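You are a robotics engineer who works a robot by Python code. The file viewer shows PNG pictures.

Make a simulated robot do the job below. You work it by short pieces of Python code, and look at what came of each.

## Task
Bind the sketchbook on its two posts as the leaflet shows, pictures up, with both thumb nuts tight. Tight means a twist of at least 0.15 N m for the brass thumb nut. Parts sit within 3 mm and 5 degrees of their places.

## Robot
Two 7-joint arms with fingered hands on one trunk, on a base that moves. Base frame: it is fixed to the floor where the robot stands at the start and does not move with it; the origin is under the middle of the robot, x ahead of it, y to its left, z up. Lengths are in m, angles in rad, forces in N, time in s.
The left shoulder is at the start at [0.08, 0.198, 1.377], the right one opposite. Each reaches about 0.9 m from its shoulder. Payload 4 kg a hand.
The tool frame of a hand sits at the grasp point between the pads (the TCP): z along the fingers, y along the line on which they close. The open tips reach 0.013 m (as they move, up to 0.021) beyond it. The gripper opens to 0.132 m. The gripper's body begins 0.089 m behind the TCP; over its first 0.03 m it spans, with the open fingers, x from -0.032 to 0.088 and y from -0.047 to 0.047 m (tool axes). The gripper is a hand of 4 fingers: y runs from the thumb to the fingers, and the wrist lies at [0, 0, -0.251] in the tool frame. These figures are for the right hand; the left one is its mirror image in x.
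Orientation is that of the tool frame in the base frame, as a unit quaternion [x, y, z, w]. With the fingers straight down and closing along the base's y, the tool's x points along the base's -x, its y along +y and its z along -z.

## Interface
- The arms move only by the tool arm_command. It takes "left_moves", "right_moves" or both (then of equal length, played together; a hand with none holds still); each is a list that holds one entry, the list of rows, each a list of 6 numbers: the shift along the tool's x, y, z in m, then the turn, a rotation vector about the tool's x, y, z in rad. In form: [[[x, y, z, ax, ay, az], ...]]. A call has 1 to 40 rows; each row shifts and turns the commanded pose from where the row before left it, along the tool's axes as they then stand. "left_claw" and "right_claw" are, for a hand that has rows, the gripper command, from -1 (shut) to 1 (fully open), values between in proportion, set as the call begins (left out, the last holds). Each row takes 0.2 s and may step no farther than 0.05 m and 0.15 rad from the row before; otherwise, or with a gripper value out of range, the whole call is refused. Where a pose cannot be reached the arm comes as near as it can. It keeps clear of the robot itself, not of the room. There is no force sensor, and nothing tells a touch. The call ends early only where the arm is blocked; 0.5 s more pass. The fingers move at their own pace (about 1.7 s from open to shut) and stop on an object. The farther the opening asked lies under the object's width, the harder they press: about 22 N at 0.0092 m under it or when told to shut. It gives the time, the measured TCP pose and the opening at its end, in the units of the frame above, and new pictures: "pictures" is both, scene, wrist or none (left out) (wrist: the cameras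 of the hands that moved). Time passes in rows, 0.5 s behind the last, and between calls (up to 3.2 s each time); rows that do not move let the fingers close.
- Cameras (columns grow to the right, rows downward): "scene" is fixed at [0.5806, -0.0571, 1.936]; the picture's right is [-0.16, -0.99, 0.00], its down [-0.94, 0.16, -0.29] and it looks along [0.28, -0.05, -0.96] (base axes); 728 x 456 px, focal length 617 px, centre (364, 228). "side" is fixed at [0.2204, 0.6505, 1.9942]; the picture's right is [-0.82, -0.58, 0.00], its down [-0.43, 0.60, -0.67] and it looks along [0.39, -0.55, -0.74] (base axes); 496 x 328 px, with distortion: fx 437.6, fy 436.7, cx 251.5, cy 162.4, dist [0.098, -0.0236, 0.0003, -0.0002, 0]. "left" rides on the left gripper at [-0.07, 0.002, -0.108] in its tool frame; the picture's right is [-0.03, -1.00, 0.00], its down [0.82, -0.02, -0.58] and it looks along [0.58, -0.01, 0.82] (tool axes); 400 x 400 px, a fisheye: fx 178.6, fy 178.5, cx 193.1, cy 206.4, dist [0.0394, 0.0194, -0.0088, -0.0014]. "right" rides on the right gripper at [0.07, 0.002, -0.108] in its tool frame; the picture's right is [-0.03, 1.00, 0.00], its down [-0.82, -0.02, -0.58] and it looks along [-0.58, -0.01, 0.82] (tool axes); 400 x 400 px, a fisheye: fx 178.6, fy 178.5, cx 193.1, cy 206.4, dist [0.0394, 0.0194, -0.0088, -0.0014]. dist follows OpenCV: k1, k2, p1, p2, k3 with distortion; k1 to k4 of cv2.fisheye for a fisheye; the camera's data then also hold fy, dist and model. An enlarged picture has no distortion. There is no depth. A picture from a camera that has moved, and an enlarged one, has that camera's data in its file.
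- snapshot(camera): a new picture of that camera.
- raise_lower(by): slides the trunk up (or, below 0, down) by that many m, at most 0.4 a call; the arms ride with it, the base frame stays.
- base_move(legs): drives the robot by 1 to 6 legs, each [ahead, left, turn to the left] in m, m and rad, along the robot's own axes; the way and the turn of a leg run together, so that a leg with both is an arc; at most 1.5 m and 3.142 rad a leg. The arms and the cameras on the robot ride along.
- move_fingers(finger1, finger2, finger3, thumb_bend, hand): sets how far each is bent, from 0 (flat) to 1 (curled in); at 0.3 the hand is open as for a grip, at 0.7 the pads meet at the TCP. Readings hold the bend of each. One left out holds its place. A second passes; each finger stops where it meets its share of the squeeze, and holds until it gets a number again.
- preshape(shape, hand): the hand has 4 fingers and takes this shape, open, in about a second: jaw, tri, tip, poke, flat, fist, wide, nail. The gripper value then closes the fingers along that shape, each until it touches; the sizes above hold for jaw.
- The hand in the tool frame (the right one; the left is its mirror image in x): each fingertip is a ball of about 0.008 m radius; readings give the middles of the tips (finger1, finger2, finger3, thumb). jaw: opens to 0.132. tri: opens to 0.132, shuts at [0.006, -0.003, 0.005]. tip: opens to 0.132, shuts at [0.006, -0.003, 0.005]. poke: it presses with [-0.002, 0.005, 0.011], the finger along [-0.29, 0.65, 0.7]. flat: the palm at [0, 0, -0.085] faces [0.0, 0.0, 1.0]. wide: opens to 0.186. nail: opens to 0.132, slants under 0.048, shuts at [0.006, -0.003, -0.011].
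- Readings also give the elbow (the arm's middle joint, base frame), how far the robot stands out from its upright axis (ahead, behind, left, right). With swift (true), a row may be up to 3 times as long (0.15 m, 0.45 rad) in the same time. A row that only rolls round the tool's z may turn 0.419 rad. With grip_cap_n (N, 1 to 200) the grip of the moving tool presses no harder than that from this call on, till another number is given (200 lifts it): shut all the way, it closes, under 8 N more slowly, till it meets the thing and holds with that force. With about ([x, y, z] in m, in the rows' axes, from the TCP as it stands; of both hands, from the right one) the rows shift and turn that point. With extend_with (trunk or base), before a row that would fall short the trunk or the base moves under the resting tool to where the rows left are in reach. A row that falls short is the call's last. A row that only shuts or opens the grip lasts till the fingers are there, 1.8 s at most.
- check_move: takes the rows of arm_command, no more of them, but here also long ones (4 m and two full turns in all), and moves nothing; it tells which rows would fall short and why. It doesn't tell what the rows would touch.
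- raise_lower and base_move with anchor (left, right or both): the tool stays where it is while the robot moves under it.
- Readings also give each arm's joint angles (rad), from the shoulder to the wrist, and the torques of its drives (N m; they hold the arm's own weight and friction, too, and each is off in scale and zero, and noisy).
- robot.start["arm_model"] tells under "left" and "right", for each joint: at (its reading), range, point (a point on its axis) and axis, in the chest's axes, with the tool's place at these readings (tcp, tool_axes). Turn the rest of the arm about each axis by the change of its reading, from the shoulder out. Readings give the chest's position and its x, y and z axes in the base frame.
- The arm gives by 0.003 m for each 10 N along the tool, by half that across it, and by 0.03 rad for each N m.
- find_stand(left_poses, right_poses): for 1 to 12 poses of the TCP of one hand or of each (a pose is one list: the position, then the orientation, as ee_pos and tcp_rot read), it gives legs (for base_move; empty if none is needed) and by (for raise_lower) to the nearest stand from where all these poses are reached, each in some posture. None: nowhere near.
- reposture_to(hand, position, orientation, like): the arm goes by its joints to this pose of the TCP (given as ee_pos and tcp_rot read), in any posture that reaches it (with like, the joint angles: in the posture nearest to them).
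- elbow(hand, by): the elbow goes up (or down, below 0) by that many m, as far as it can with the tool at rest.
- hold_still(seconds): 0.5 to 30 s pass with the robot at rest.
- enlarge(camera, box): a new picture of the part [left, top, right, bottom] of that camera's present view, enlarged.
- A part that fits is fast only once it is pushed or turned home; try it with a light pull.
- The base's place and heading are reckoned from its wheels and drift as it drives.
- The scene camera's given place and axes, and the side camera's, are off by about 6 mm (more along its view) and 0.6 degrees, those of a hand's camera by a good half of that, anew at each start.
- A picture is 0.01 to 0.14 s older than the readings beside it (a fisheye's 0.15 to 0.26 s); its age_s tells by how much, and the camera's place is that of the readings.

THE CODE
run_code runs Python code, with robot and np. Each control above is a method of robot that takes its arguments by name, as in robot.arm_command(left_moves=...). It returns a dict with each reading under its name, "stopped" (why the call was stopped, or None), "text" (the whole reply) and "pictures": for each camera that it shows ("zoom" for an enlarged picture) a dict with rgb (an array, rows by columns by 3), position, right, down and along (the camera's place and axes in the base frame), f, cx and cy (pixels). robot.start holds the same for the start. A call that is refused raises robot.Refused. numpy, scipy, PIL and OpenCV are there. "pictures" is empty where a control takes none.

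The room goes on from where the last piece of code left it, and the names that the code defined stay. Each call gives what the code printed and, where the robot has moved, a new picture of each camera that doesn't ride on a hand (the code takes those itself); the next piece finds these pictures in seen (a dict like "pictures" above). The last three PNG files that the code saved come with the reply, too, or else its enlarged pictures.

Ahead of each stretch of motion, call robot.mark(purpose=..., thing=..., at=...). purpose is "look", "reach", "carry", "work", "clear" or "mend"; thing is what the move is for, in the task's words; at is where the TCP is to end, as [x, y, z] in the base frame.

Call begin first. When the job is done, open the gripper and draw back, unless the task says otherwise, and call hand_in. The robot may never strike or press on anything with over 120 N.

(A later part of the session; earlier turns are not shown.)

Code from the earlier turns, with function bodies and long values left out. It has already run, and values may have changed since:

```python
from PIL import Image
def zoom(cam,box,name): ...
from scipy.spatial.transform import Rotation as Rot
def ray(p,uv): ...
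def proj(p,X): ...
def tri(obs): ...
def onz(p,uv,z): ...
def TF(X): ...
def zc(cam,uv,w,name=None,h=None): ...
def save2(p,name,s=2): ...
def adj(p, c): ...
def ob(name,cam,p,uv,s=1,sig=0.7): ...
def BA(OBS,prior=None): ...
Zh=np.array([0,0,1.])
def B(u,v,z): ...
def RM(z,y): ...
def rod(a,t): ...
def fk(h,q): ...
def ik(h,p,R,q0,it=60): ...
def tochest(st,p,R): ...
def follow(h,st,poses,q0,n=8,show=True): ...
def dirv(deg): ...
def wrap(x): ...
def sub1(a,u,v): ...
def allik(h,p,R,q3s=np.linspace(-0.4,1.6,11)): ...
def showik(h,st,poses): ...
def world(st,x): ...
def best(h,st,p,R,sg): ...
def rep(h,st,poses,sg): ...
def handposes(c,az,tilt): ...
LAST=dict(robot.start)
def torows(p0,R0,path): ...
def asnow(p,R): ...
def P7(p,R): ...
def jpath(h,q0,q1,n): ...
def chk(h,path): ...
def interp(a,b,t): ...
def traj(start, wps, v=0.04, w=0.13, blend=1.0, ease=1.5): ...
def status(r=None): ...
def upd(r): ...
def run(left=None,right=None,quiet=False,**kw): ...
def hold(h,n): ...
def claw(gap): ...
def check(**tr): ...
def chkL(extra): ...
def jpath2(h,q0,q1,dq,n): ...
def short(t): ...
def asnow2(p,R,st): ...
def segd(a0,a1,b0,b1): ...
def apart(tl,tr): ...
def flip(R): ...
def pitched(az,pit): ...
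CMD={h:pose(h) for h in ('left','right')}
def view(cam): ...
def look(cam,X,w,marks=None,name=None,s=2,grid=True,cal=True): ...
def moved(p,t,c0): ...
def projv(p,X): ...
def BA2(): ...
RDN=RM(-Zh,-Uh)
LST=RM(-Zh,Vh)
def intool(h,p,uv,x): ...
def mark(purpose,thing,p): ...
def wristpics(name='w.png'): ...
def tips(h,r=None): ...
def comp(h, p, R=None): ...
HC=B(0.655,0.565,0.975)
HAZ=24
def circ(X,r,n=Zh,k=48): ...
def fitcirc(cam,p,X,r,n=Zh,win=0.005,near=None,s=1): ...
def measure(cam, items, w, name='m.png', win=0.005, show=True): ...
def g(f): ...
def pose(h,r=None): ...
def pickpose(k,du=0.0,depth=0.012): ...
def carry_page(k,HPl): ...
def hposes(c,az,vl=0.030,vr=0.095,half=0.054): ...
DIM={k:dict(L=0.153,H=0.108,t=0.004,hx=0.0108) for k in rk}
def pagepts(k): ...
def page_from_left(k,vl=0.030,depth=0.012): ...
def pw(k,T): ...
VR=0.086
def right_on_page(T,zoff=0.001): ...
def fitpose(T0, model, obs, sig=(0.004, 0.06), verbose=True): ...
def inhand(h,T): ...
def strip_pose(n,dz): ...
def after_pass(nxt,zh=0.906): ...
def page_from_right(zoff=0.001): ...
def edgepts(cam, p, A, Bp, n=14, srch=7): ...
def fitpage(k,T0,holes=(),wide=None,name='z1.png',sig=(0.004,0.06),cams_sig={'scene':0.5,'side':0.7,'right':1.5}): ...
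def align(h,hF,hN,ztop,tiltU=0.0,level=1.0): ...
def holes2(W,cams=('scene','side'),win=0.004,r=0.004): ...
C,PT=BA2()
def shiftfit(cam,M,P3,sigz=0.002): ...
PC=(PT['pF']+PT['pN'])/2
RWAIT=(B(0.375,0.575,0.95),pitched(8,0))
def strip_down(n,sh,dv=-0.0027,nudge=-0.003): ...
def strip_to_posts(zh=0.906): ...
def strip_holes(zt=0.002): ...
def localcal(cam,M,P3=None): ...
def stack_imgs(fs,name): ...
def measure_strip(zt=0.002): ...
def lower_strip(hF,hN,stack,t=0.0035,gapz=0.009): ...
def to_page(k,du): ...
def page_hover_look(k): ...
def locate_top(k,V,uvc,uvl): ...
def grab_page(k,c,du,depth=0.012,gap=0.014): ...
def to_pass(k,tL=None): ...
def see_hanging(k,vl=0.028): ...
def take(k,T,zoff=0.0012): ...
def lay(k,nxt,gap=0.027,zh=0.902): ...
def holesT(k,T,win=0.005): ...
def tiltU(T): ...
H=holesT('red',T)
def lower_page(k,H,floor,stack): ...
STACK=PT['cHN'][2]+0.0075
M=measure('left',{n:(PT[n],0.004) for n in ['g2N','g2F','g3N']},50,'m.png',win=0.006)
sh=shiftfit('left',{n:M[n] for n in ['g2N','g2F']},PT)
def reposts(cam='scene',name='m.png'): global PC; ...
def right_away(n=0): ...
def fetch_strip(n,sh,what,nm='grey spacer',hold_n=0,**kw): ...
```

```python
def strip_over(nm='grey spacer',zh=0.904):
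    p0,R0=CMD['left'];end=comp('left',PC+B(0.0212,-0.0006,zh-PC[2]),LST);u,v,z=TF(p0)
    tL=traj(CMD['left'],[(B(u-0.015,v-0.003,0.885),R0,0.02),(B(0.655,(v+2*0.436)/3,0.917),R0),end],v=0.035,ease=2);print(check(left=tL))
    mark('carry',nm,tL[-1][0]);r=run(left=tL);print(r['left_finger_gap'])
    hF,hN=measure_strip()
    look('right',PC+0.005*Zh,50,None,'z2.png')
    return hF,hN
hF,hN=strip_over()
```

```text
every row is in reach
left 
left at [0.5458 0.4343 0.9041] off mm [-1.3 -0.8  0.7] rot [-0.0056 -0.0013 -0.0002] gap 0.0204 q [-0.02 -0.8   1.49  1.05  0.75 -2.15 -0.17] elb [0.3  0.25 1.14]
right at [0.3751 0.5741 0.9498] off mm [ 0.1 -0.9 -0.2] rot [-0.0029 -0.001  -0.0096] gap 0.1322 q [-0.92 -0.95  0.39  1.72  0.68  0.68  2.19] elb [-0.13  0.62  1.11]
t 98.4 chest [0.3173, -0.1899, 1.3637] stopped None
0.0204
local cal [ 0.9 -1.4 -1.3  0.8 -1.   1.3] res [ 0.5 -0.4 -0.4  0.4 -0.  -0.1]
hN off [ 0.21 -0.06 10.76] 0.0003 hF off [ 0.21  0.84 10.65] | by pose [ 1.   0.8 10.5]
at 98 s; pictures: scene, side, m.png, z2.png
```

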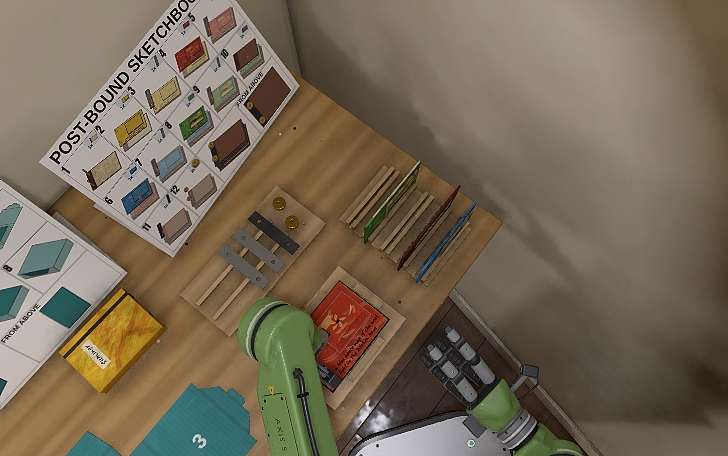

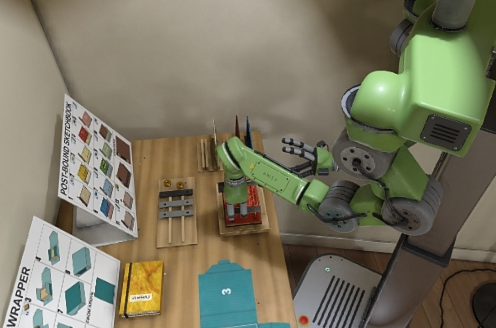

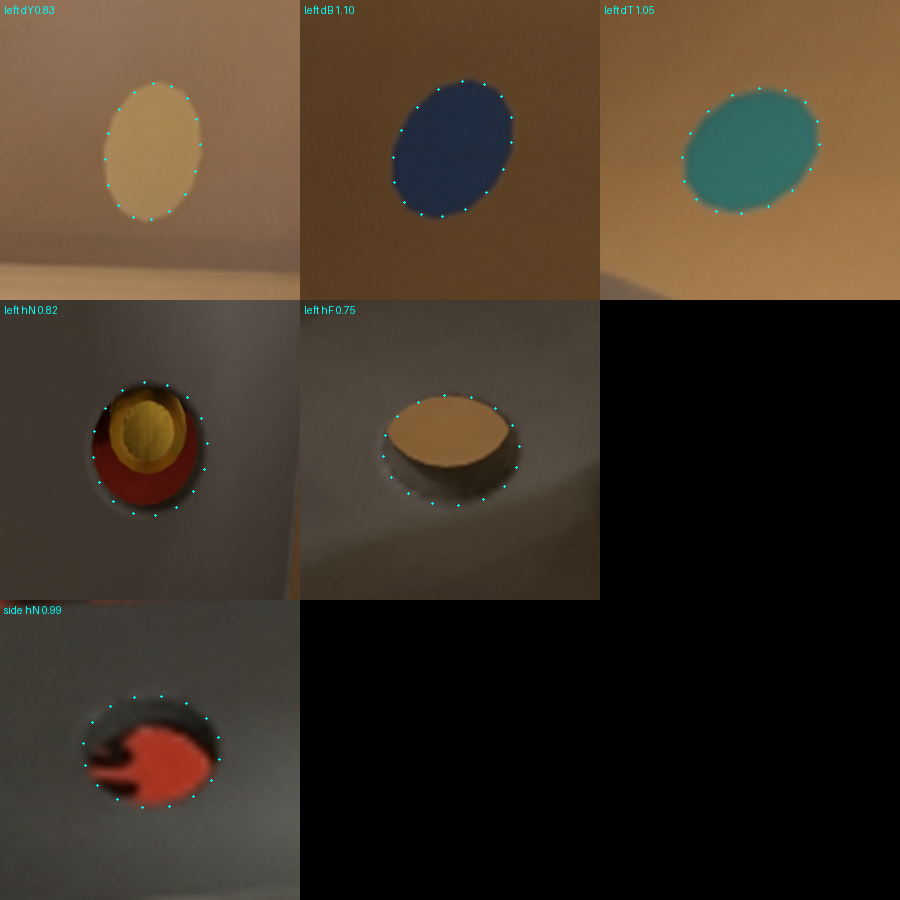

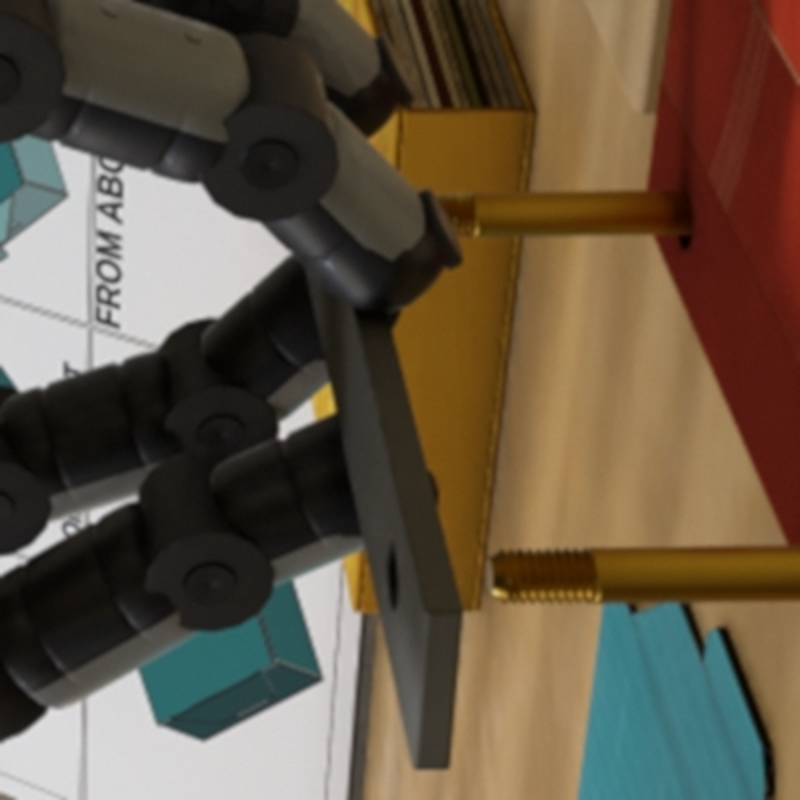

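```python
def strip_on(hF,hN,stack,nm='grey spacer',**kw):
    tL=lower_strip(hF,hN,stack,**kw);mark('carry',nm,tL[-1][0]);run(left=tL)
    a_=look('right',PC-0.02*Zh,60,None);b_=look('left',pose('left')[0]+B(-0.02,0,0),150,None)
    Image.fromarray(np.hstack([np.array(a_['im']),np.array(b_['im'])])).save('z1.png')
strip_on(hF,hN,PT['cHN'][2]+0.0115)
```

```text
left at [0.5465 0.433  0.8661] off mm [-0.5 -1.5  0.7] rot [-0.0036  0.0088 -0.0048] gap 0.0207 q [-0.03 -0.75  1.38  1.03  0.67 -2.02 -0.23] elb [0.3  0.25 1.13]
right at [0.375  0.5741 0.9499] off mm [ 0.  -0.9 -0.1] rot [-0.0004 -0.001  -0.0082] gap 0.1322 q [-0.92 -0.95  0.39  1.72  0.68  0.68  2.19] elb [-0.13  0.62  1.11]
t 100.2 chest [0.3171, -0.19, 1.3637] stopped None
at 100 s; pictures: scene, side, z1.png
```

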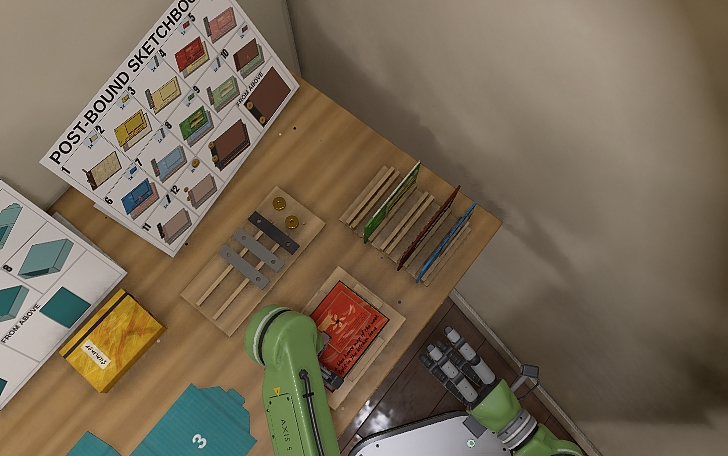

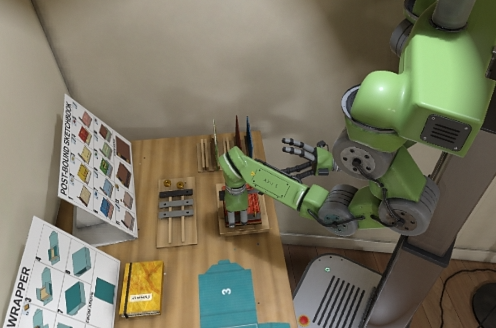

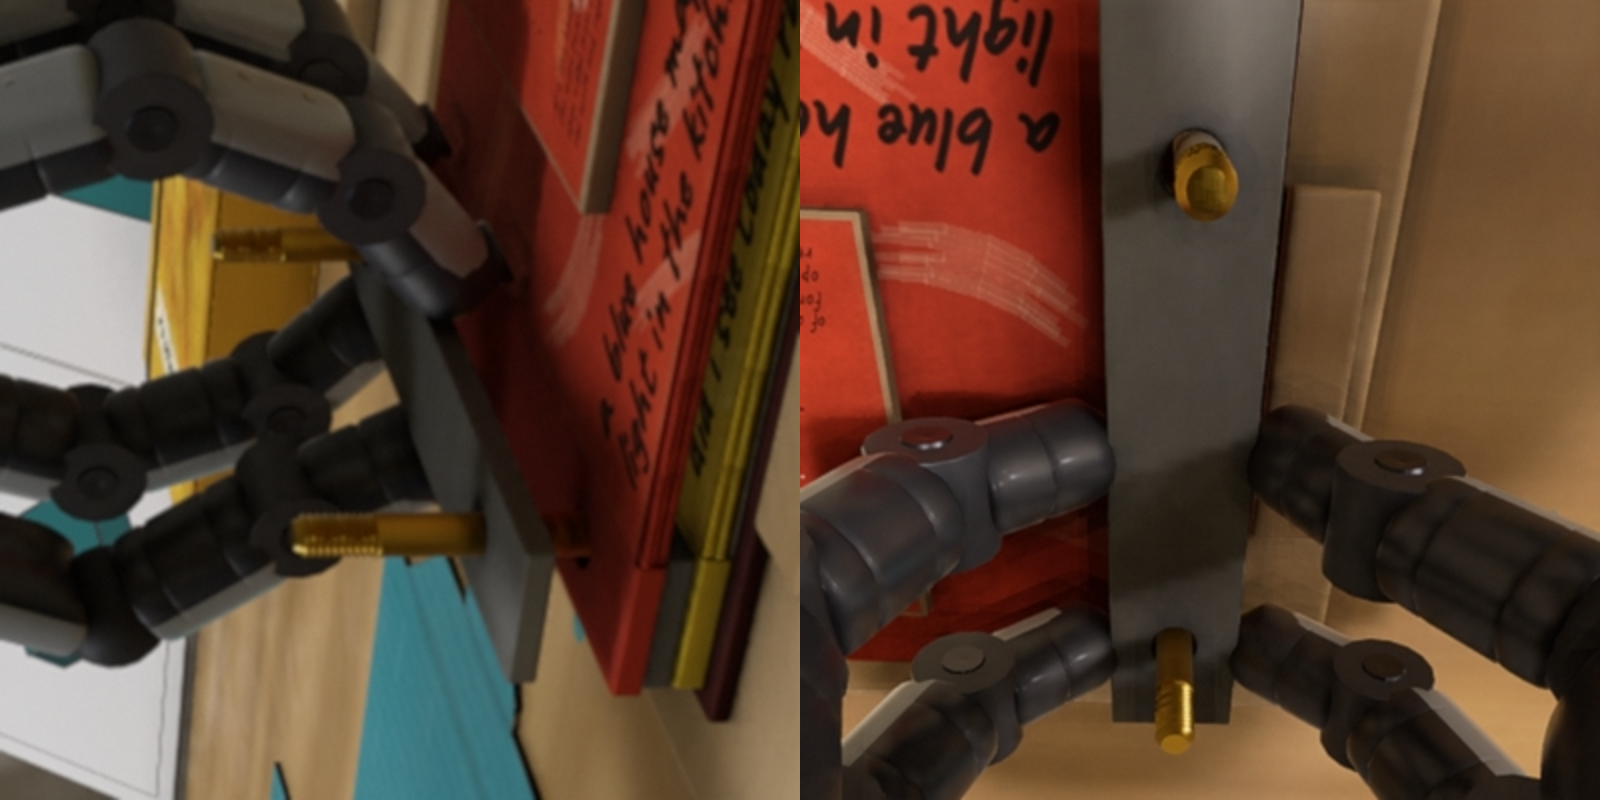

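```python
tL=to_page('blue',0.0);print(len(tL),check(left=tL))
mark('reach','blue page',tL[-1][0])
r=run(left=tL,left_claw=claw(0.027))
V1=page_hover_look('blue')
V2=look('right',PC-0.02*Zh,60,None,'z2.png')
```

```text
19 every row is in reach
left 
left at [0.4698 0.6943 0.9515] off mm [-0.2 -0.5  0.7] rot [ 0.0039  0.0011 -0.0036] gap 0.0263 q [-0.57  0.1   1.05  0.68  0.84 -2.31 -1.1 ] elb [0.36 0.41 1.16]
right at [0.3756 0.575  0.9501] off mm [0.6 0.  0.1] rot [-0.0029 -0.001  -0.0096] gap 0.1322 q [-0.92 -0.96  0.41  1.72  0.68  0.68  2.19] elb [-0.13  0.62  1.11]
t 105.4 chest [0.3182, -0.1916, 1.3637] stopped None
at 105 s; pictures: scene, side, z1.png, z2.png
```

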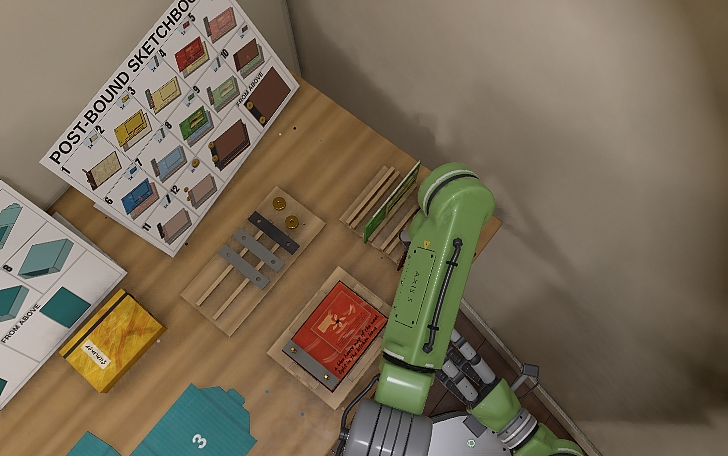

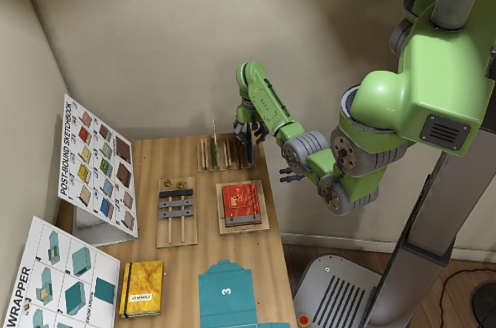

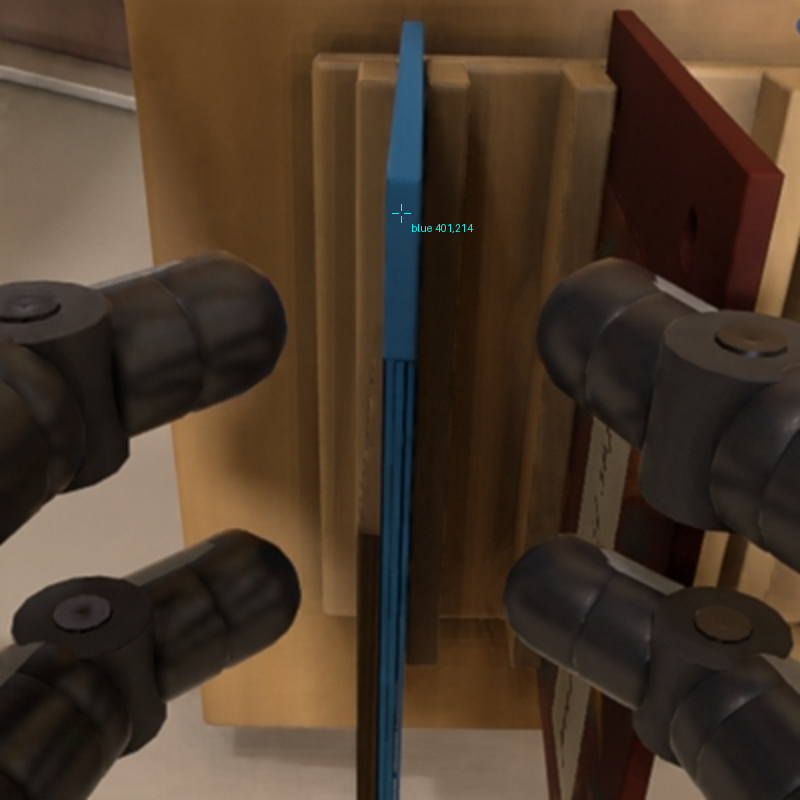

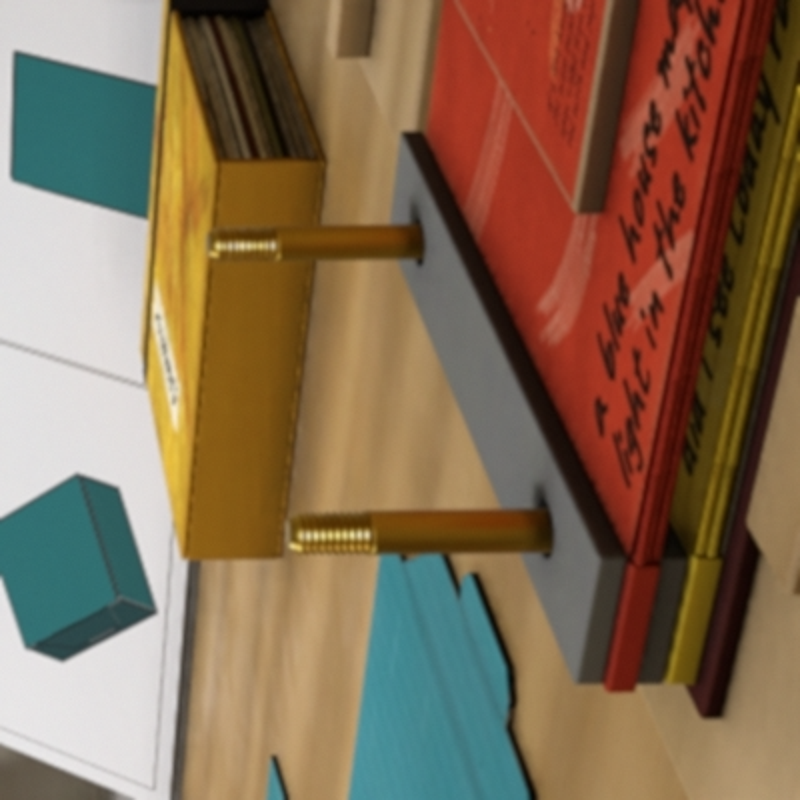

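```python
c=locate_top('blue',V1,(404,180),(399,359))
grab_page('blue',c+B(0,0.001,0),0.0,gap=0.0125)
```

```text
corner [0.4697 0.6597 0.9365] moved mm [ 0.2 -3.7  0. ] strip width [-0.0001  0.0213  0.    ]
[0.4714 0.6908 0.9296] [[-0.0175, 0.0089, 0.0064], [0.018, 0.0088, 0.0056], [0.0185, -0.0078, 0.0066], [-0.0185, -0.0067, 0.0063]]
left at [0.4703 0.6903 0.9376] off mm [ 0.4 -0.9  0.8] rot [ 0.0041 -0.0034 -0.0023] gap 0.0 q [-0.57  0.08  1.02  0.7   0.82 -2.27 -1.13] elb [0.36 0.41 1.15]
right at [0.3756 0.575  0.9501] off mm [0.6 0.  0.1] rot [-0.0029 -0.001  -0.0096] gap 0.1322 q [-0.92 -0.96  0.41  1.72  0.68  0.68  2.19] elb [-0.13  0.62  1.11]
t 108.7 chest [0.3182, -0.1916, 1.3637] stopped None
[[-0.0176, 0.0084, 0.0065], [0.019, 0.0079, 0.0045], [0.0178, -0.0066, 0.0056], [-0.0186, -0.006, 0.0051]]
at 109 s; pictures: scene, side, z1.png
```

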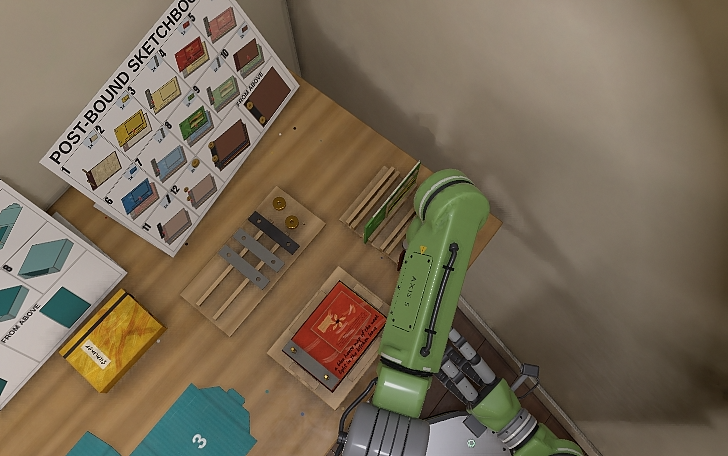

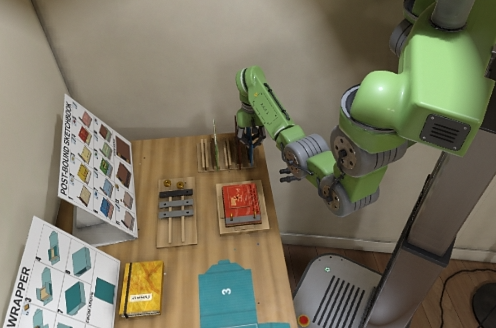

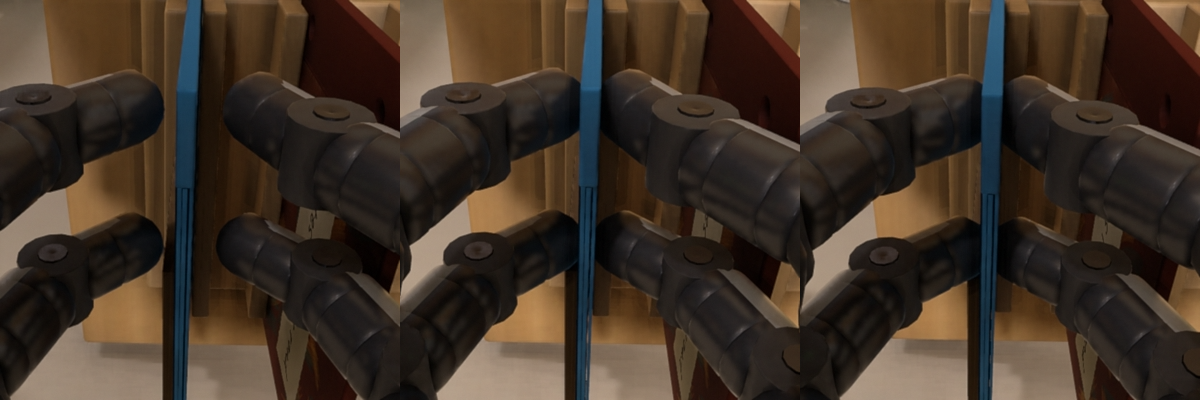

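```python
def to_pass(k,tL=None):
    hp=hposes(HC,HAZ,half=DIM[k]['H']/2)
    tL=tL or carry_page(k,hp[0])
    pg,Rg=hp[1];pre=comp('right',pg+B(0.000,0.006,0)-0.033*Rg[:,2],Rg);mid=interp(CMD['right'],pre,0.5)
    tR=traj(CMD['right'],[(mid[0]+0.02*Zh,mid[1]),pre],v=0.04)
    tR=hold('right',len(tL)-4)+tR
    t=check(left=tL,right=tR);print(len(tL),len(tR),t,apart(tL,tR).round(2));assert 'every row' in t
    mark('carry',k+' page' if k!='cover' else 'front cover',tL[-1][0])
    return run(left=tL,right=tR)
p0,R0=CMD['left'];hp=hposes(HC,HAZ)
tL=traj(CMD['left'],[(p0+B(0,-0.002,0.018),R0,0.01),(p0+B(0.004,-0.08,0.048),R0),(p0+B(0.010,-0.175,0.052),R0),(p0+B(0.06,-0.185,0.058),R0),comp('left',*hp[0])],v=0.028,w=0.08,ease=2)
r=to_pass('blue',tL)
Tc,V2=see_hanging('blue')
```

```text
18 22 every row is in reach
left  [0.15 0.15 0.14 0.13 0.12 0.11 0.11 0.11 0.12 0.14 0.16 0.19 0.21 0.24 0.25 0.24 0.22 0.19 0.16 0.13 0.1  0.09]
left at [0.6758 0.5207 1.0213] off mm [ 2.2 -2.7  0.1] rot [-0.0015 -0.0043 -0.0007] gap 0.0 q [-0.01  0.05  1.27  0.64  1.05 -2.58 -1.88] elb [0.44 0.35 1.19]
right at [0.6135 0.5711 0.9744] off mm [ 1.2 -1.4 -0.5] rot [-0.0001 -0.0029 -0.011 ] gap 0.1322 q [-0.9  -0.27  0.56  1.15  1.18  0.81  1.58] elb [0.09 0.55 1.05]
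t 114.2 chest [0.3173, -0.1891, 1.3644] stopped None
page fit: shift mm [-1.8  2.2 -0.2] turn deg [ 0.56 -0.51  0.58] inliers 69 75 hole res []
page fit: shift mm [0. 0. 0.] turn deg [-0.12 -0.04  0.  ] inliers 68 76 hole res []
grip point in tool [ 0.0003 -0.0005  0.0362]
at 114 s; pictures: scene, side, z1.png, z2.png
```

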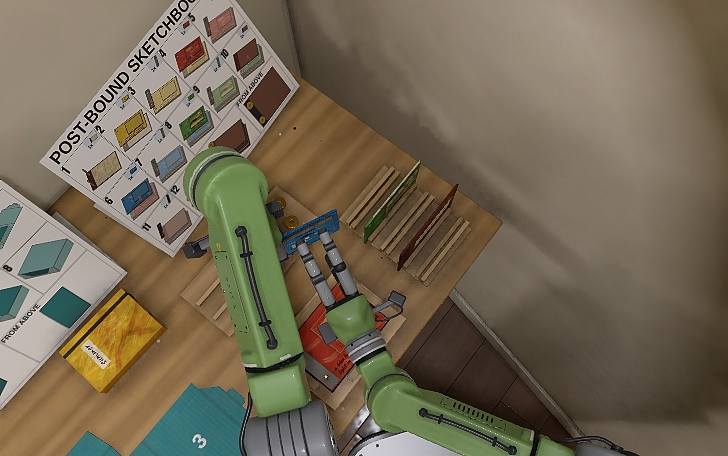

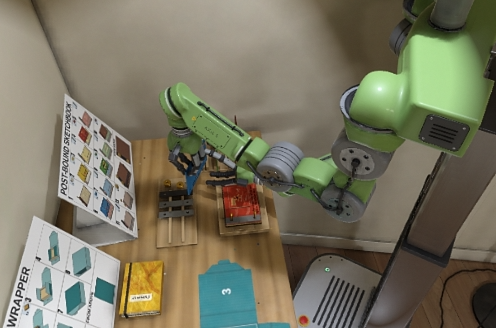

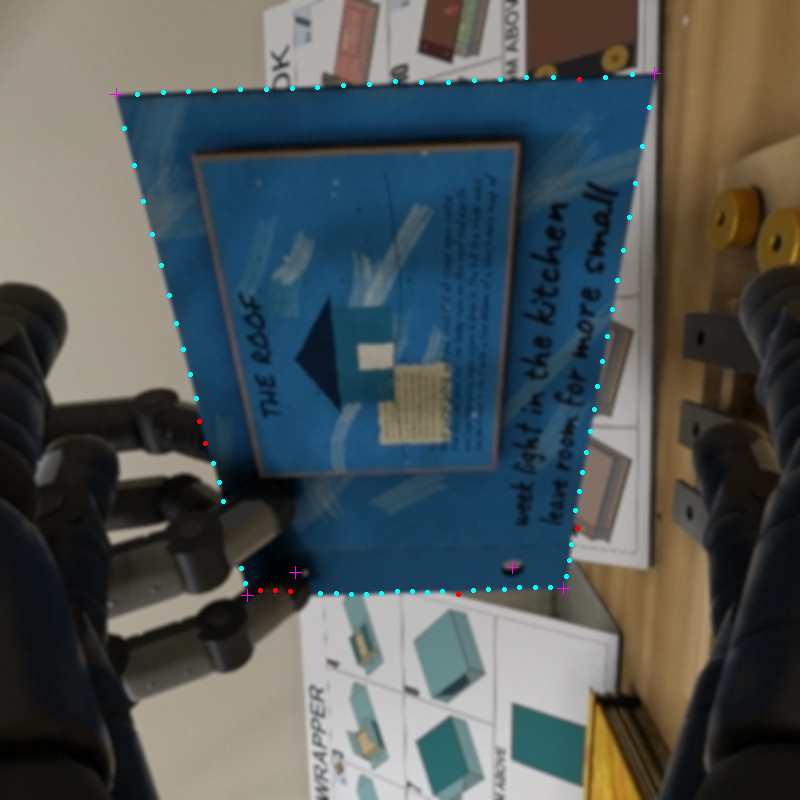

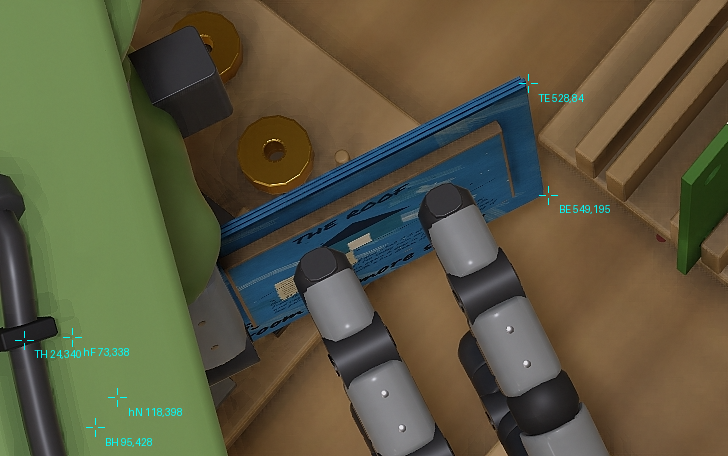

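```python
def take(k,T,zoff=0.0045):
    pg,Rg=right_on_page(T,zoff);nm=k+' page' if k!='cover' else 'front cover'
    mark('reach',nm,pg)
    run(right=traj(CMD['right'],[comp('right',pg,Rg)],v=0.012,w=0.03),quiet=True)
    T=fitpage(k,T);p_,R_=inhand('right',T);g=p_+R_@np.array([VR,0,0]);print('grip point in tool',g)
    assert abs(g[1])<0.005 and abs(g[2]-zoff)<0.004
    p0,R0=CMD['right']
    r=run(right=[(p0+R0@np.array([0,g[1],g[2]-zoff]),R0)]*4,right_claw=-1.0,grip_cap_n=10)
    T=fitpage(k,T);p_,R_=inhand('right',T);h=DIM[k]['H']/2;print('held at',[(p_+R_@np.array([VR+dx,y,0])).round(4) for y in(h,-h) for dx in(-0.018,0.018)],r['right_fingertips'])
    look('scene',pg,110,None,'z2.png',s=1)
    return T
T=take('blue',Tc)
```

```text
page fit: shift mm [1.6 1.8 0.3] turn deg [0.59 0.14 0.31] inliers 71 73 hole res []
grip point in tool [0.0012 0.0002 0.007 ]
left at [0.6758 0.5208 1.0212] off mm [ 2.3 -2.6  0. ] rot [-0.0015 -0.0043 -0.0007] gap 0.0 q [-0.01  0.05  1.27  0.64  1.05 -2.58 -1.88] elb [0.44 0.35 1.19]
right at [0.6439 0.5846 0.9744] off mm [ 0.6 -1.9 -0.9] rot [-0.0042  0.0037 -0.0085] gap 0.1084 q [-0.84 -0.17  0.53  1.07  1.19  0.75  1.61] elb [0.12 0.55 1.05]
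t 116.8 chest [0.3175, -0.189, 1.3644] stopped None
page fit: shift mm [-1.7 -1.6 -0.1] turn deg [-0.2   0.17 -0.32] inliers 70 72 hole res []
held at [array([-0.0176, -0.0547,  0.0026]), array([ 0.0184, -0.0548,  0.003 ]), array([-0.0174,  0.0533,  0.0038]), array([0.0186, 0.0532, 0.0042])] [[0.0176, 0.0614, 0.0055], [-0.0175, 0.0595, 0.0051], [-0.0181, -0.0615, 0.0051], [0.0176, -0.0618, 0.0051]]
at 117 s; pictures: scene, side, z1.png, z2.png
```

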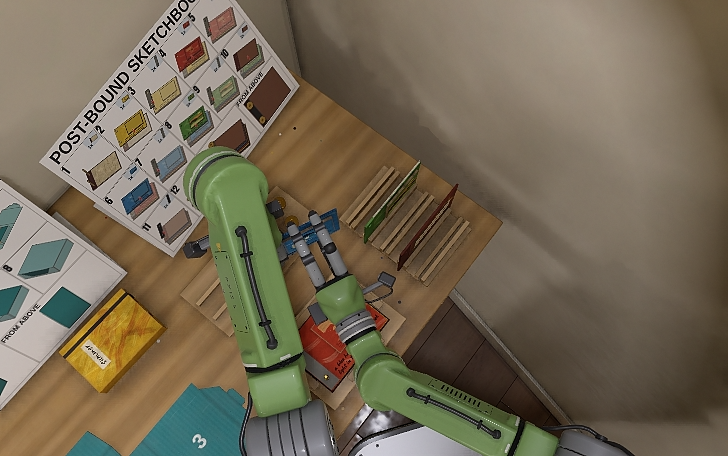

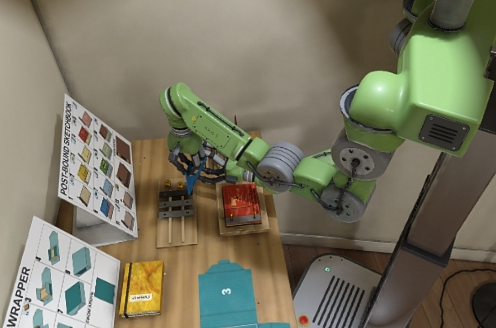

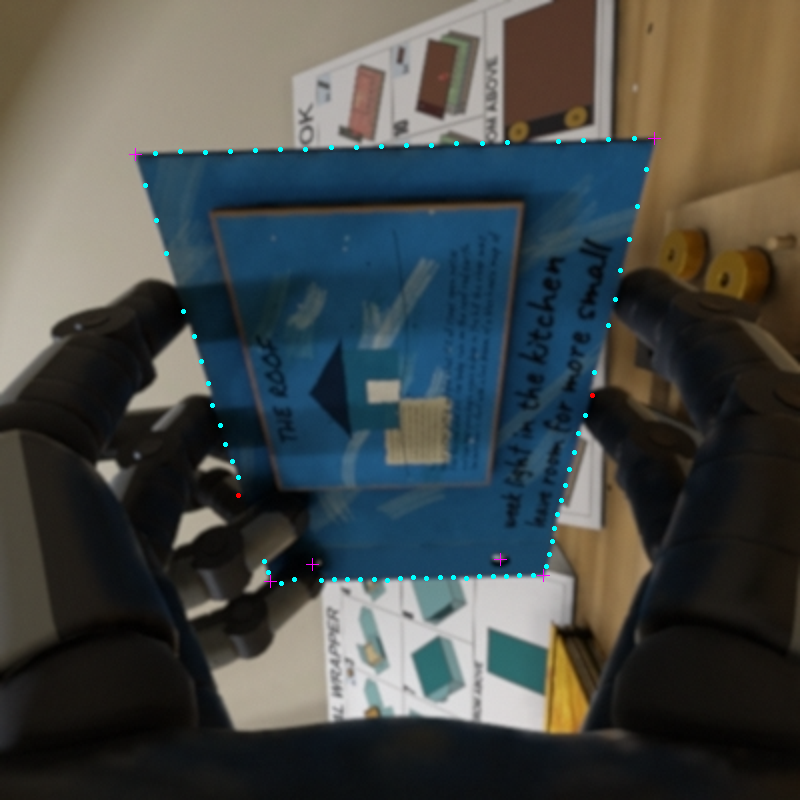

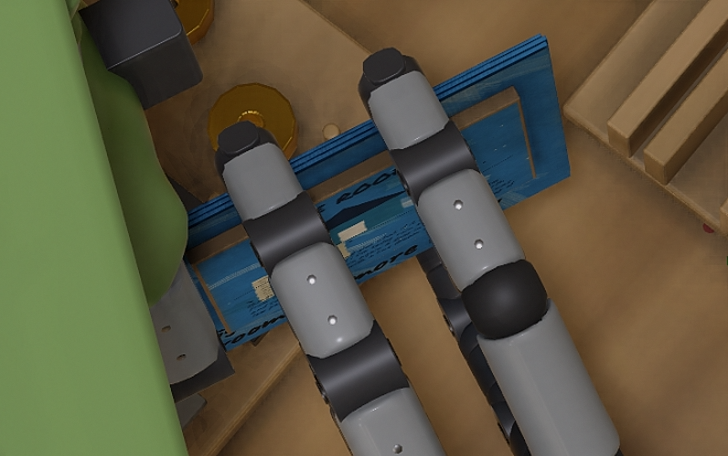

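```python
def lay(k,nxt,T,gap=0.027,zh=0.907):
    p_,R_=inhand('right',T)
    tL,tR=after_pass(nxt,zh);t=check(left=tL,right=tR);print(len(tL),len(tR),t,apart(tL,tR).round(2)[-8:]);assert 'every row' in t
    mark('carry',k+' page' if k!='cover' else 'front cover',tR[-1][0])
    r=run(left=tL,right=tR,left_claw=claw(gap));print(r['right_fingertips'])
    p,R=pose('right');T=fitpage(k,(p+R@p_,R@R_));print('page axes',TF(T[1][:,0]),TF(T[1][:,1]),inhand('right',T)[0])
    return T,holesT(k,T)
T,H=lay('blue',comp('left',*strip_pose('g3',0.04)),T)
```

```text
22 26 every row is in reach
left  [0.19 0.2  0.21 0.21 0.22 0.22 0.23 0.23]
left at [0.7528 0.4896 0.8804] off mm [ 0.7 -1.9  0.2] rot [0.0026 0.0016 0.0006] gap 0.0272 q [ 0.12  0.3   0.95  0.27  0.57 -1.83 -0.49] elb [0.48 0.34 1.19]
right at [0.5264 0.5206 0.9075] off mm [ 2.  -0.7 -0.4] rot [-0.0016  0.0047 -0.0028] gap 0.0951 q [-0.71 -0.07  1.3   0.41  2.48  2.   -0.57] elb [0.22 0.55 1.17]
t 123.5 chest [0.3193, -0.1876, 1.3645] stopped None
[[0.0183, 0.0529, 0.0058], [-0.0178, 0.053, 0.005], [-0.018, -0.0564, 0.0055], [0.0195, -0.0583, 0.0058]]
page fit: shift mm [4.2 0.9 4.1] turn deg [-11.54   1.72  -0.53] inliers 54 58 hole res []
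page axes [-0.0152  0.9991 -0.04  ] [ 0.9824  0.0075 -0.1868] [-0.0847 -0.0048 -0.0017]
hF off mm [ 0.74  2.57 14.4 ] [0.0008, 0.0008] vs hand cam [-5.6 -0.5  1.4]
hN off mm [ 2.13  1.76 28.49] [0.0009, 0.0009] vs hand cam [-5.6 -0.4  2.1]
at 123 s; pictures: scene, side, z1.png, m.png
```

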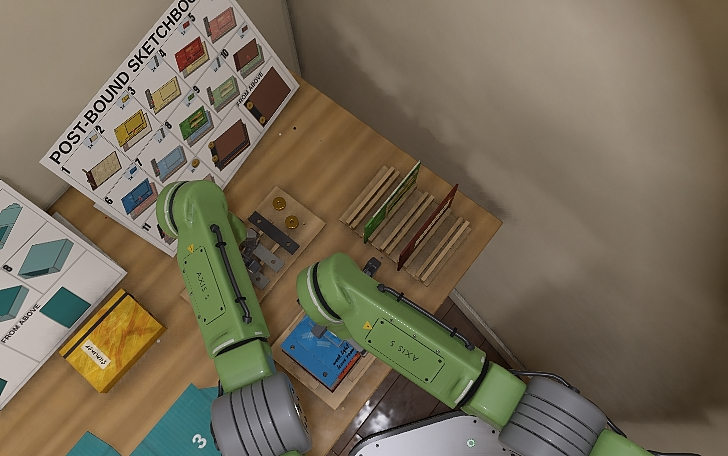

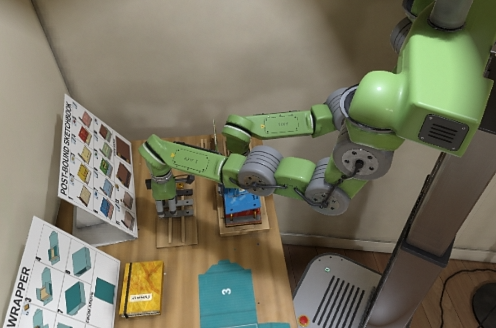

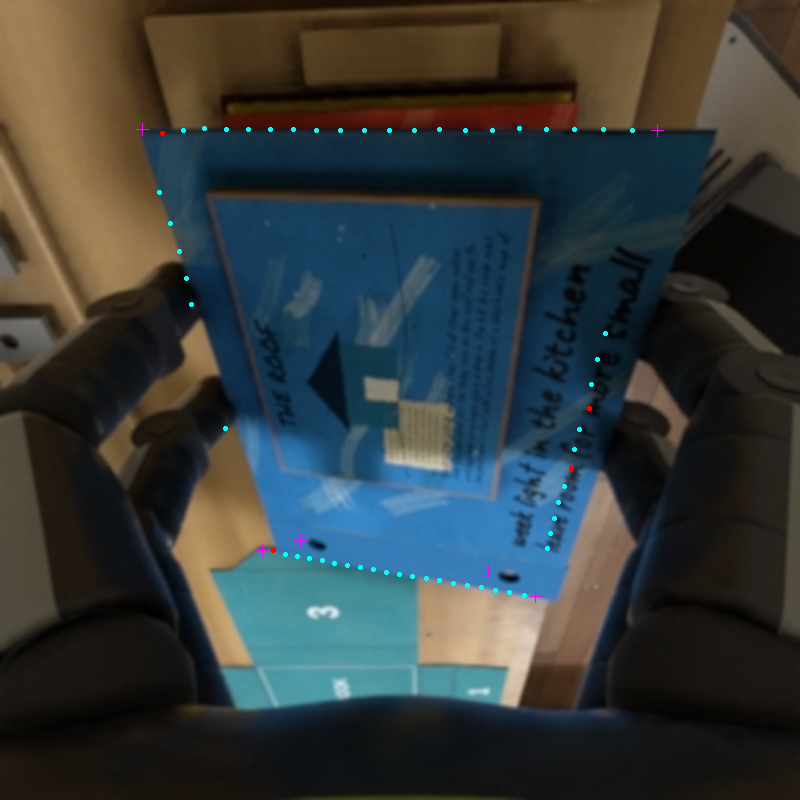

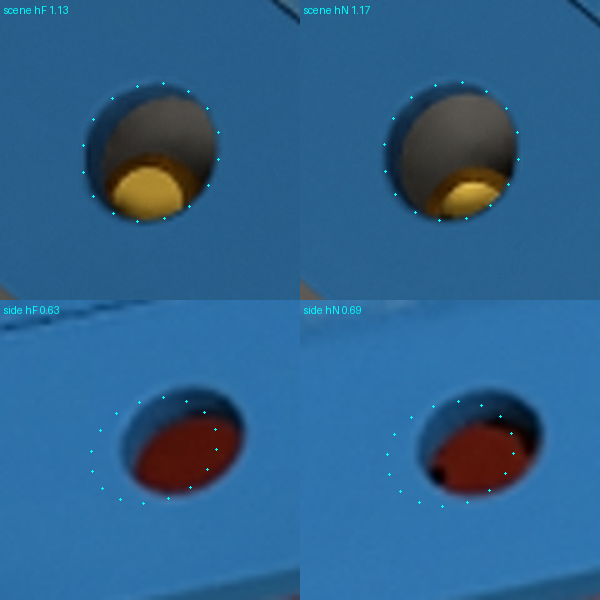

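```python
T0=page_from_right(-0.008);T0=(T0[0],T0[1]@rod(np.array([1.,0,0]),-0.2))
wide=look('right',T[0]+T[1]@np.array([0.075,0,0]),230,s=1)
HANDPTS=[(np.array([sx*0.018,sy*y,z]),0.010) for sx in(1,-1) for sy in(1,-1) for y,z in[(0.0215,0.005),(0.035,-0.009),(0.043,-0.025),(0.051,-0.041),(0.044,-0.063),(0.037,-0.085),(0.035,-0.11)]]+[(np.array([-0.07,0,-0.108]),0.02),(np.array([0.05,0,-0.15]),0.025)]
def page_clear(tL,tR,k,vr=VR):
    n=max(len(tL),len(tR));tL=list(tL)+[tL[-1]]*(n-len(tL));tR=list(tR)+[tR[-1]]*(n-len(tR));D=DIM[k];out=[]
    for (pl,Rl),(pr,Rr) in zip(tL,tR):
        lo=np.array([-vr-D['hx'],-D['H']/2,-0.002]);hi=np.array([-vr-D['hx']+D['L'],D['H']/2,0.006])
        out.append(min(np.linalg.norm((lambda x:x-np.clip(x,lo,hi))(Rr.T@(pl+Rl@x-pr)))-r_ for x,r_ in HANDPTS))
    return (np.array(out)*1000).round(0)
keep=dict(CMD);keepL=dict(LAST)
hp=hposes(HC,HAZ)
for n in('g1','g2','g3'):
    CMD['left'],CMD['right']=hp[0],(hp[1][0]+B(0,0.003,0),hp[1][1])
    for h in CMD: LAST[h+'_ee_pos']=CMD[h][0];LAST[h+'_tcp_rot']=Rot.from_matrix(CMD[h][1]).as_quat()
    print(n,page_clear(*after_pass(strip_pose(n,0.04)),'blue'))
CMD.update(keep);LAST.update(keepL)
Image.fromarray(wide['rgb']).resize((800,800),Image.BICUBIC).save('z1.png')
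```

```text
g1 [  6.   6.   6.   6.   6.   5.  14.  23.  24.  22.  19.  15.  17.  28.  38.  43.  51.  62.  71.  68.  68.  75.  86.  99. 110. 114.]
g2 [  6.   6.   6.   6.   6.   5.  13.  21.  18.  14.   9.   2.   9.  20.  24.  31.  44.  53.  48.  48.  55.  67.  82.  97. 108. 113.]
g3 [  6.   6.   6.   6.   6.   5.  13.  19.  13.   6.  -2.  -3.   8.   8.  18.  33.  42.  37.  38.  47.  59.  72.  85.  98. 109. 113.]
at 123 s; pictures: z1.png
```

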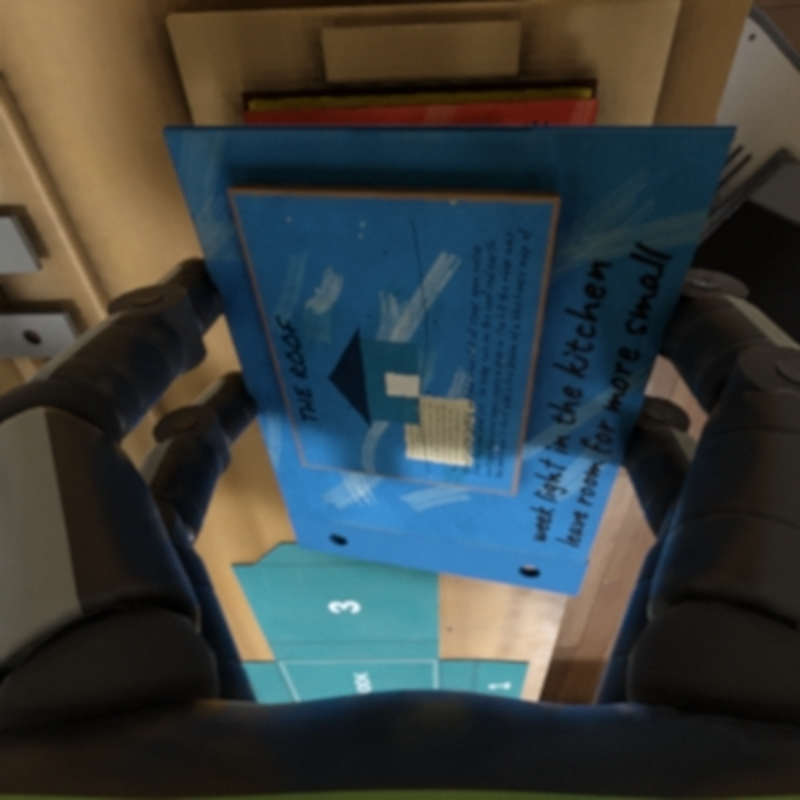

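```python
m=pagepts('blue')
T0=fitpose(T0,m,[('right',wide,'TE',(164,127),2,1),('right',wide,'BE',(735,127),2,1),('right',wide,'BH',(578,596),2,1),('right',wide,'TH',(300,545),2,1)],sig=(0.02,0.3))
T=fitpage('blue',T0,wide=wide);p_,R_=inhand('right',T);print('held at',[(p_+R_@np.array([VR+dx,y,0])).round(4) for y in(0.054,-0.054) for dx in(-0.018,0.018)],TF(T[1][:,0]),TF(T[1][:,1]))
H=holesT('blue',T)
def level_page(k,T,H,dz=0.008):
    assert abs(np.linalg.norm(H['hF']-H['hN'])-0.0722)<0.001
    tg=align('right',H['hF'],H['hN'],PC[2]+dz,tiltU(T))
    tR=traj(CMD['right'],[tg],v=0.006,w=0.04);t=check(right=tR);assert 'every row' in t
    mark('carry',k+' page' if k!='cover' else 'front cover',tg[0]);p_,R_=inhand('right',T)
    r=run(right=tR);print(r['right_fingertips'])
    p,R=pose('right');T=fitpage(k,(p+R@p_,R@R_));print('page axes',TF(T[1][:,0]),TF(T[1][:,1]),inhand('right',T)[0])
    return T,holesT(k,T)
T,H=level_page('blue',T,H)
```

```text
shift mm [-1.9  2.6 -4.2] turn deg [-0.61 -1.03  0.27] res [ 0.1  0.2  0.1 -0.3 -0.6  0.   0.3  0.1]
page fit: shift mm [0.3 0.2 0.5] turn deg [ 0.93  0.19 -0.24] inliers 75 80 hole res []
held at [array([-0.0153, -0.0516,  0.0051]), array([ 0.0207, -0.0517,  0.0046]), array([-0.0152,  0.0544, -0.0158]), array([ 0.0208,  0.0543, -0.0163])] [-0.0021  0.9999  0.0153] [ 0.9817  0.005  -0.1906]
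hF off mm [-0.36  2.26 15.78] [0.0001, 0.0001] vs hand cam [-0.2 -2.   0.3]
hN off mm [ 1.19  1.63 29.97] [0.0, 0.0] vs hand cam [-0.1 -1.9  0.9]
left at [0.7528 0.4897 0.8804] off mm [ 0.6 -1.8  0.2] rot [0.0008 0.0009 0.0006] gap 0.0272 q [ 0.12  0.3   0.95  0.27  0.57 -1.83 -0.49] elb [0.48 0.34 1.19]
right at [0.5279 0.518  0.8911] off mm [ 1.9 -1.3 -1. ] rot [-0.0027  0.0061  0.002 ] gap 0.0947 q [-0.72 -0.31  1.33  0.65  2.59  1.76 -0.45] elb [0.17 0.55 1.15]
t 125.3 chest [0.3191, -0.1878, 1.3645] stopped None
[[0.0183, 0.0529, 0.0058], [-0.0177, 0.052, 0.0061], [-0.0177, -0.0569, 0.0054], [0.0195, -0.0583, 0.0058]]
page fit: shift mm [-1.1 -0.9  2.5] turn deg [-0.23  0.12  0.13] inliers 75 79 hole res []
page axes [ 0.0009  1.     -0.0026] [ 1.     -0.0009  0.0012] [-0.0841  0.0022 -0.007 ]
hF off mm [-0.08 -0.39  8.89] [0.0, 0.0] vs hand cam [ 0.4 -1.1 -0.6]
hN off mm [-0.12 -0.74  8.65] [0.0, 0.0] vs hand cam [ 0.2 -1.1 -0.6]
at 125 s; pictures: scene, side, z1.png, m.png
```

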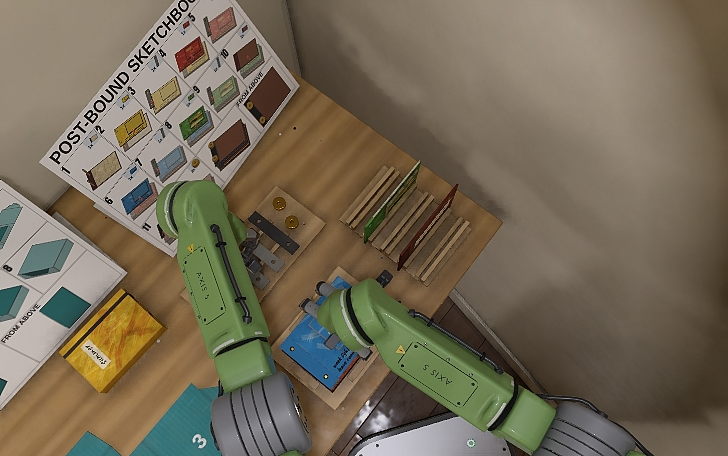

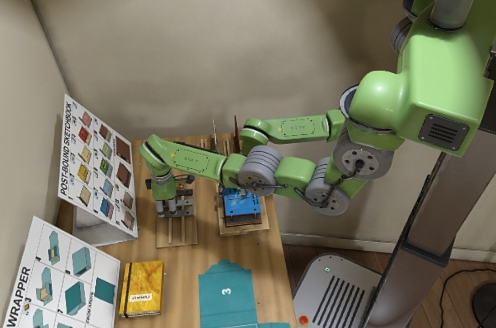

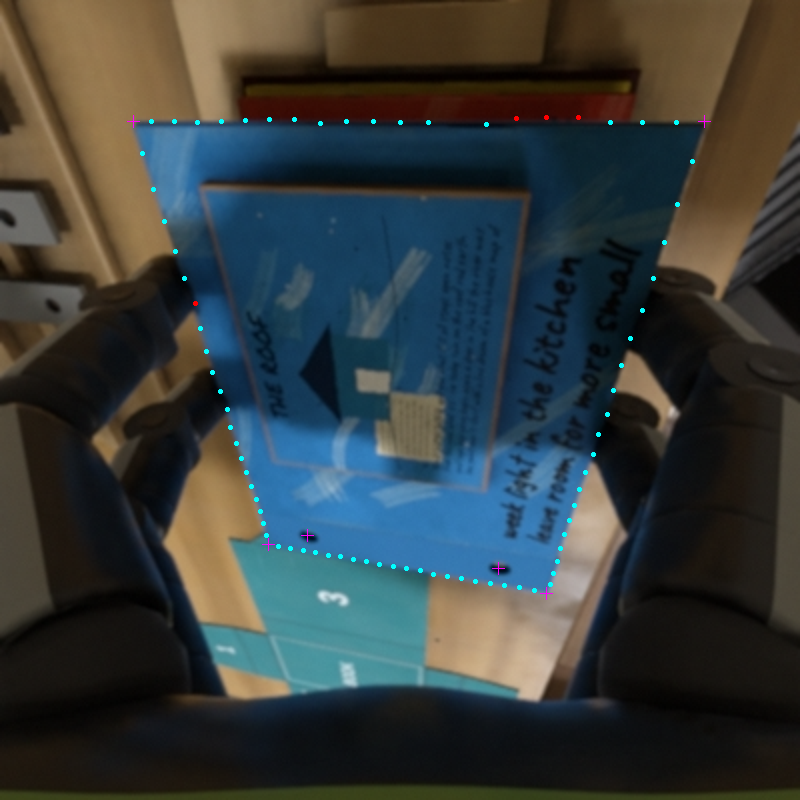

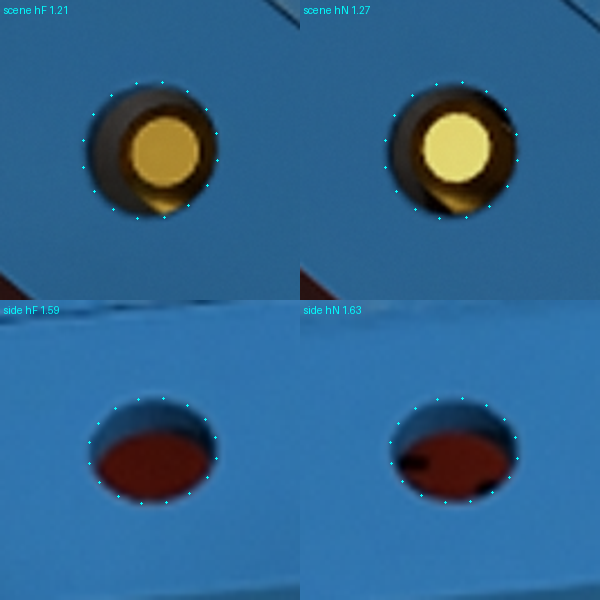

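```python
Z0=PT['cHN'][2]
lower_page('blue',H,Z0+0.012-0.0015,Z0+0.016)
M=measure('left',{n:(PT[n],0.004) for n in ['g3N','g3F']},50,'m.png',win=0.006)
sh=shiftfit('left',M,PT)
```

```text
down 0.008772134338328463 left to fall 0.02806958620300104
left at [0.7528 0.4896 0.8804] off mm [ 0.7 -1.9  0.2] rot [0.0008 0.0009 0.0006] gap 0.0272 q [ 0.12  0.3   0.95  0.27  0.57 -1.83 -0.49] elb [0.48 0.34 1.19]
right at [0.5268 0.5188 0.879 ] off mm [ 0.2 -1.  -1. ] rot [-0.0012  0.0042 -0.0039] gap 0.0946 q [-0.71 -0.3   1.29  0.64  2.61  1.72 -0.44] elb [0.17 0.55 1.14]
t 126.8 chest [0.3191, -0.1877, 1.3645] stopped None
[[0.0183, 0.0529, 0.0058], [-0.0177, 0.052, 0.0061], [-0.0177, -0.0569, 0.0054], [0.0195, -0.0583, 0.0058]]
shift mm [0.58 1.8  0.65] res [-2.7 -0.   2.7  0.   0.3]
at 127 s; pictures: scene, side, z3.png, z1.png, m.png
```

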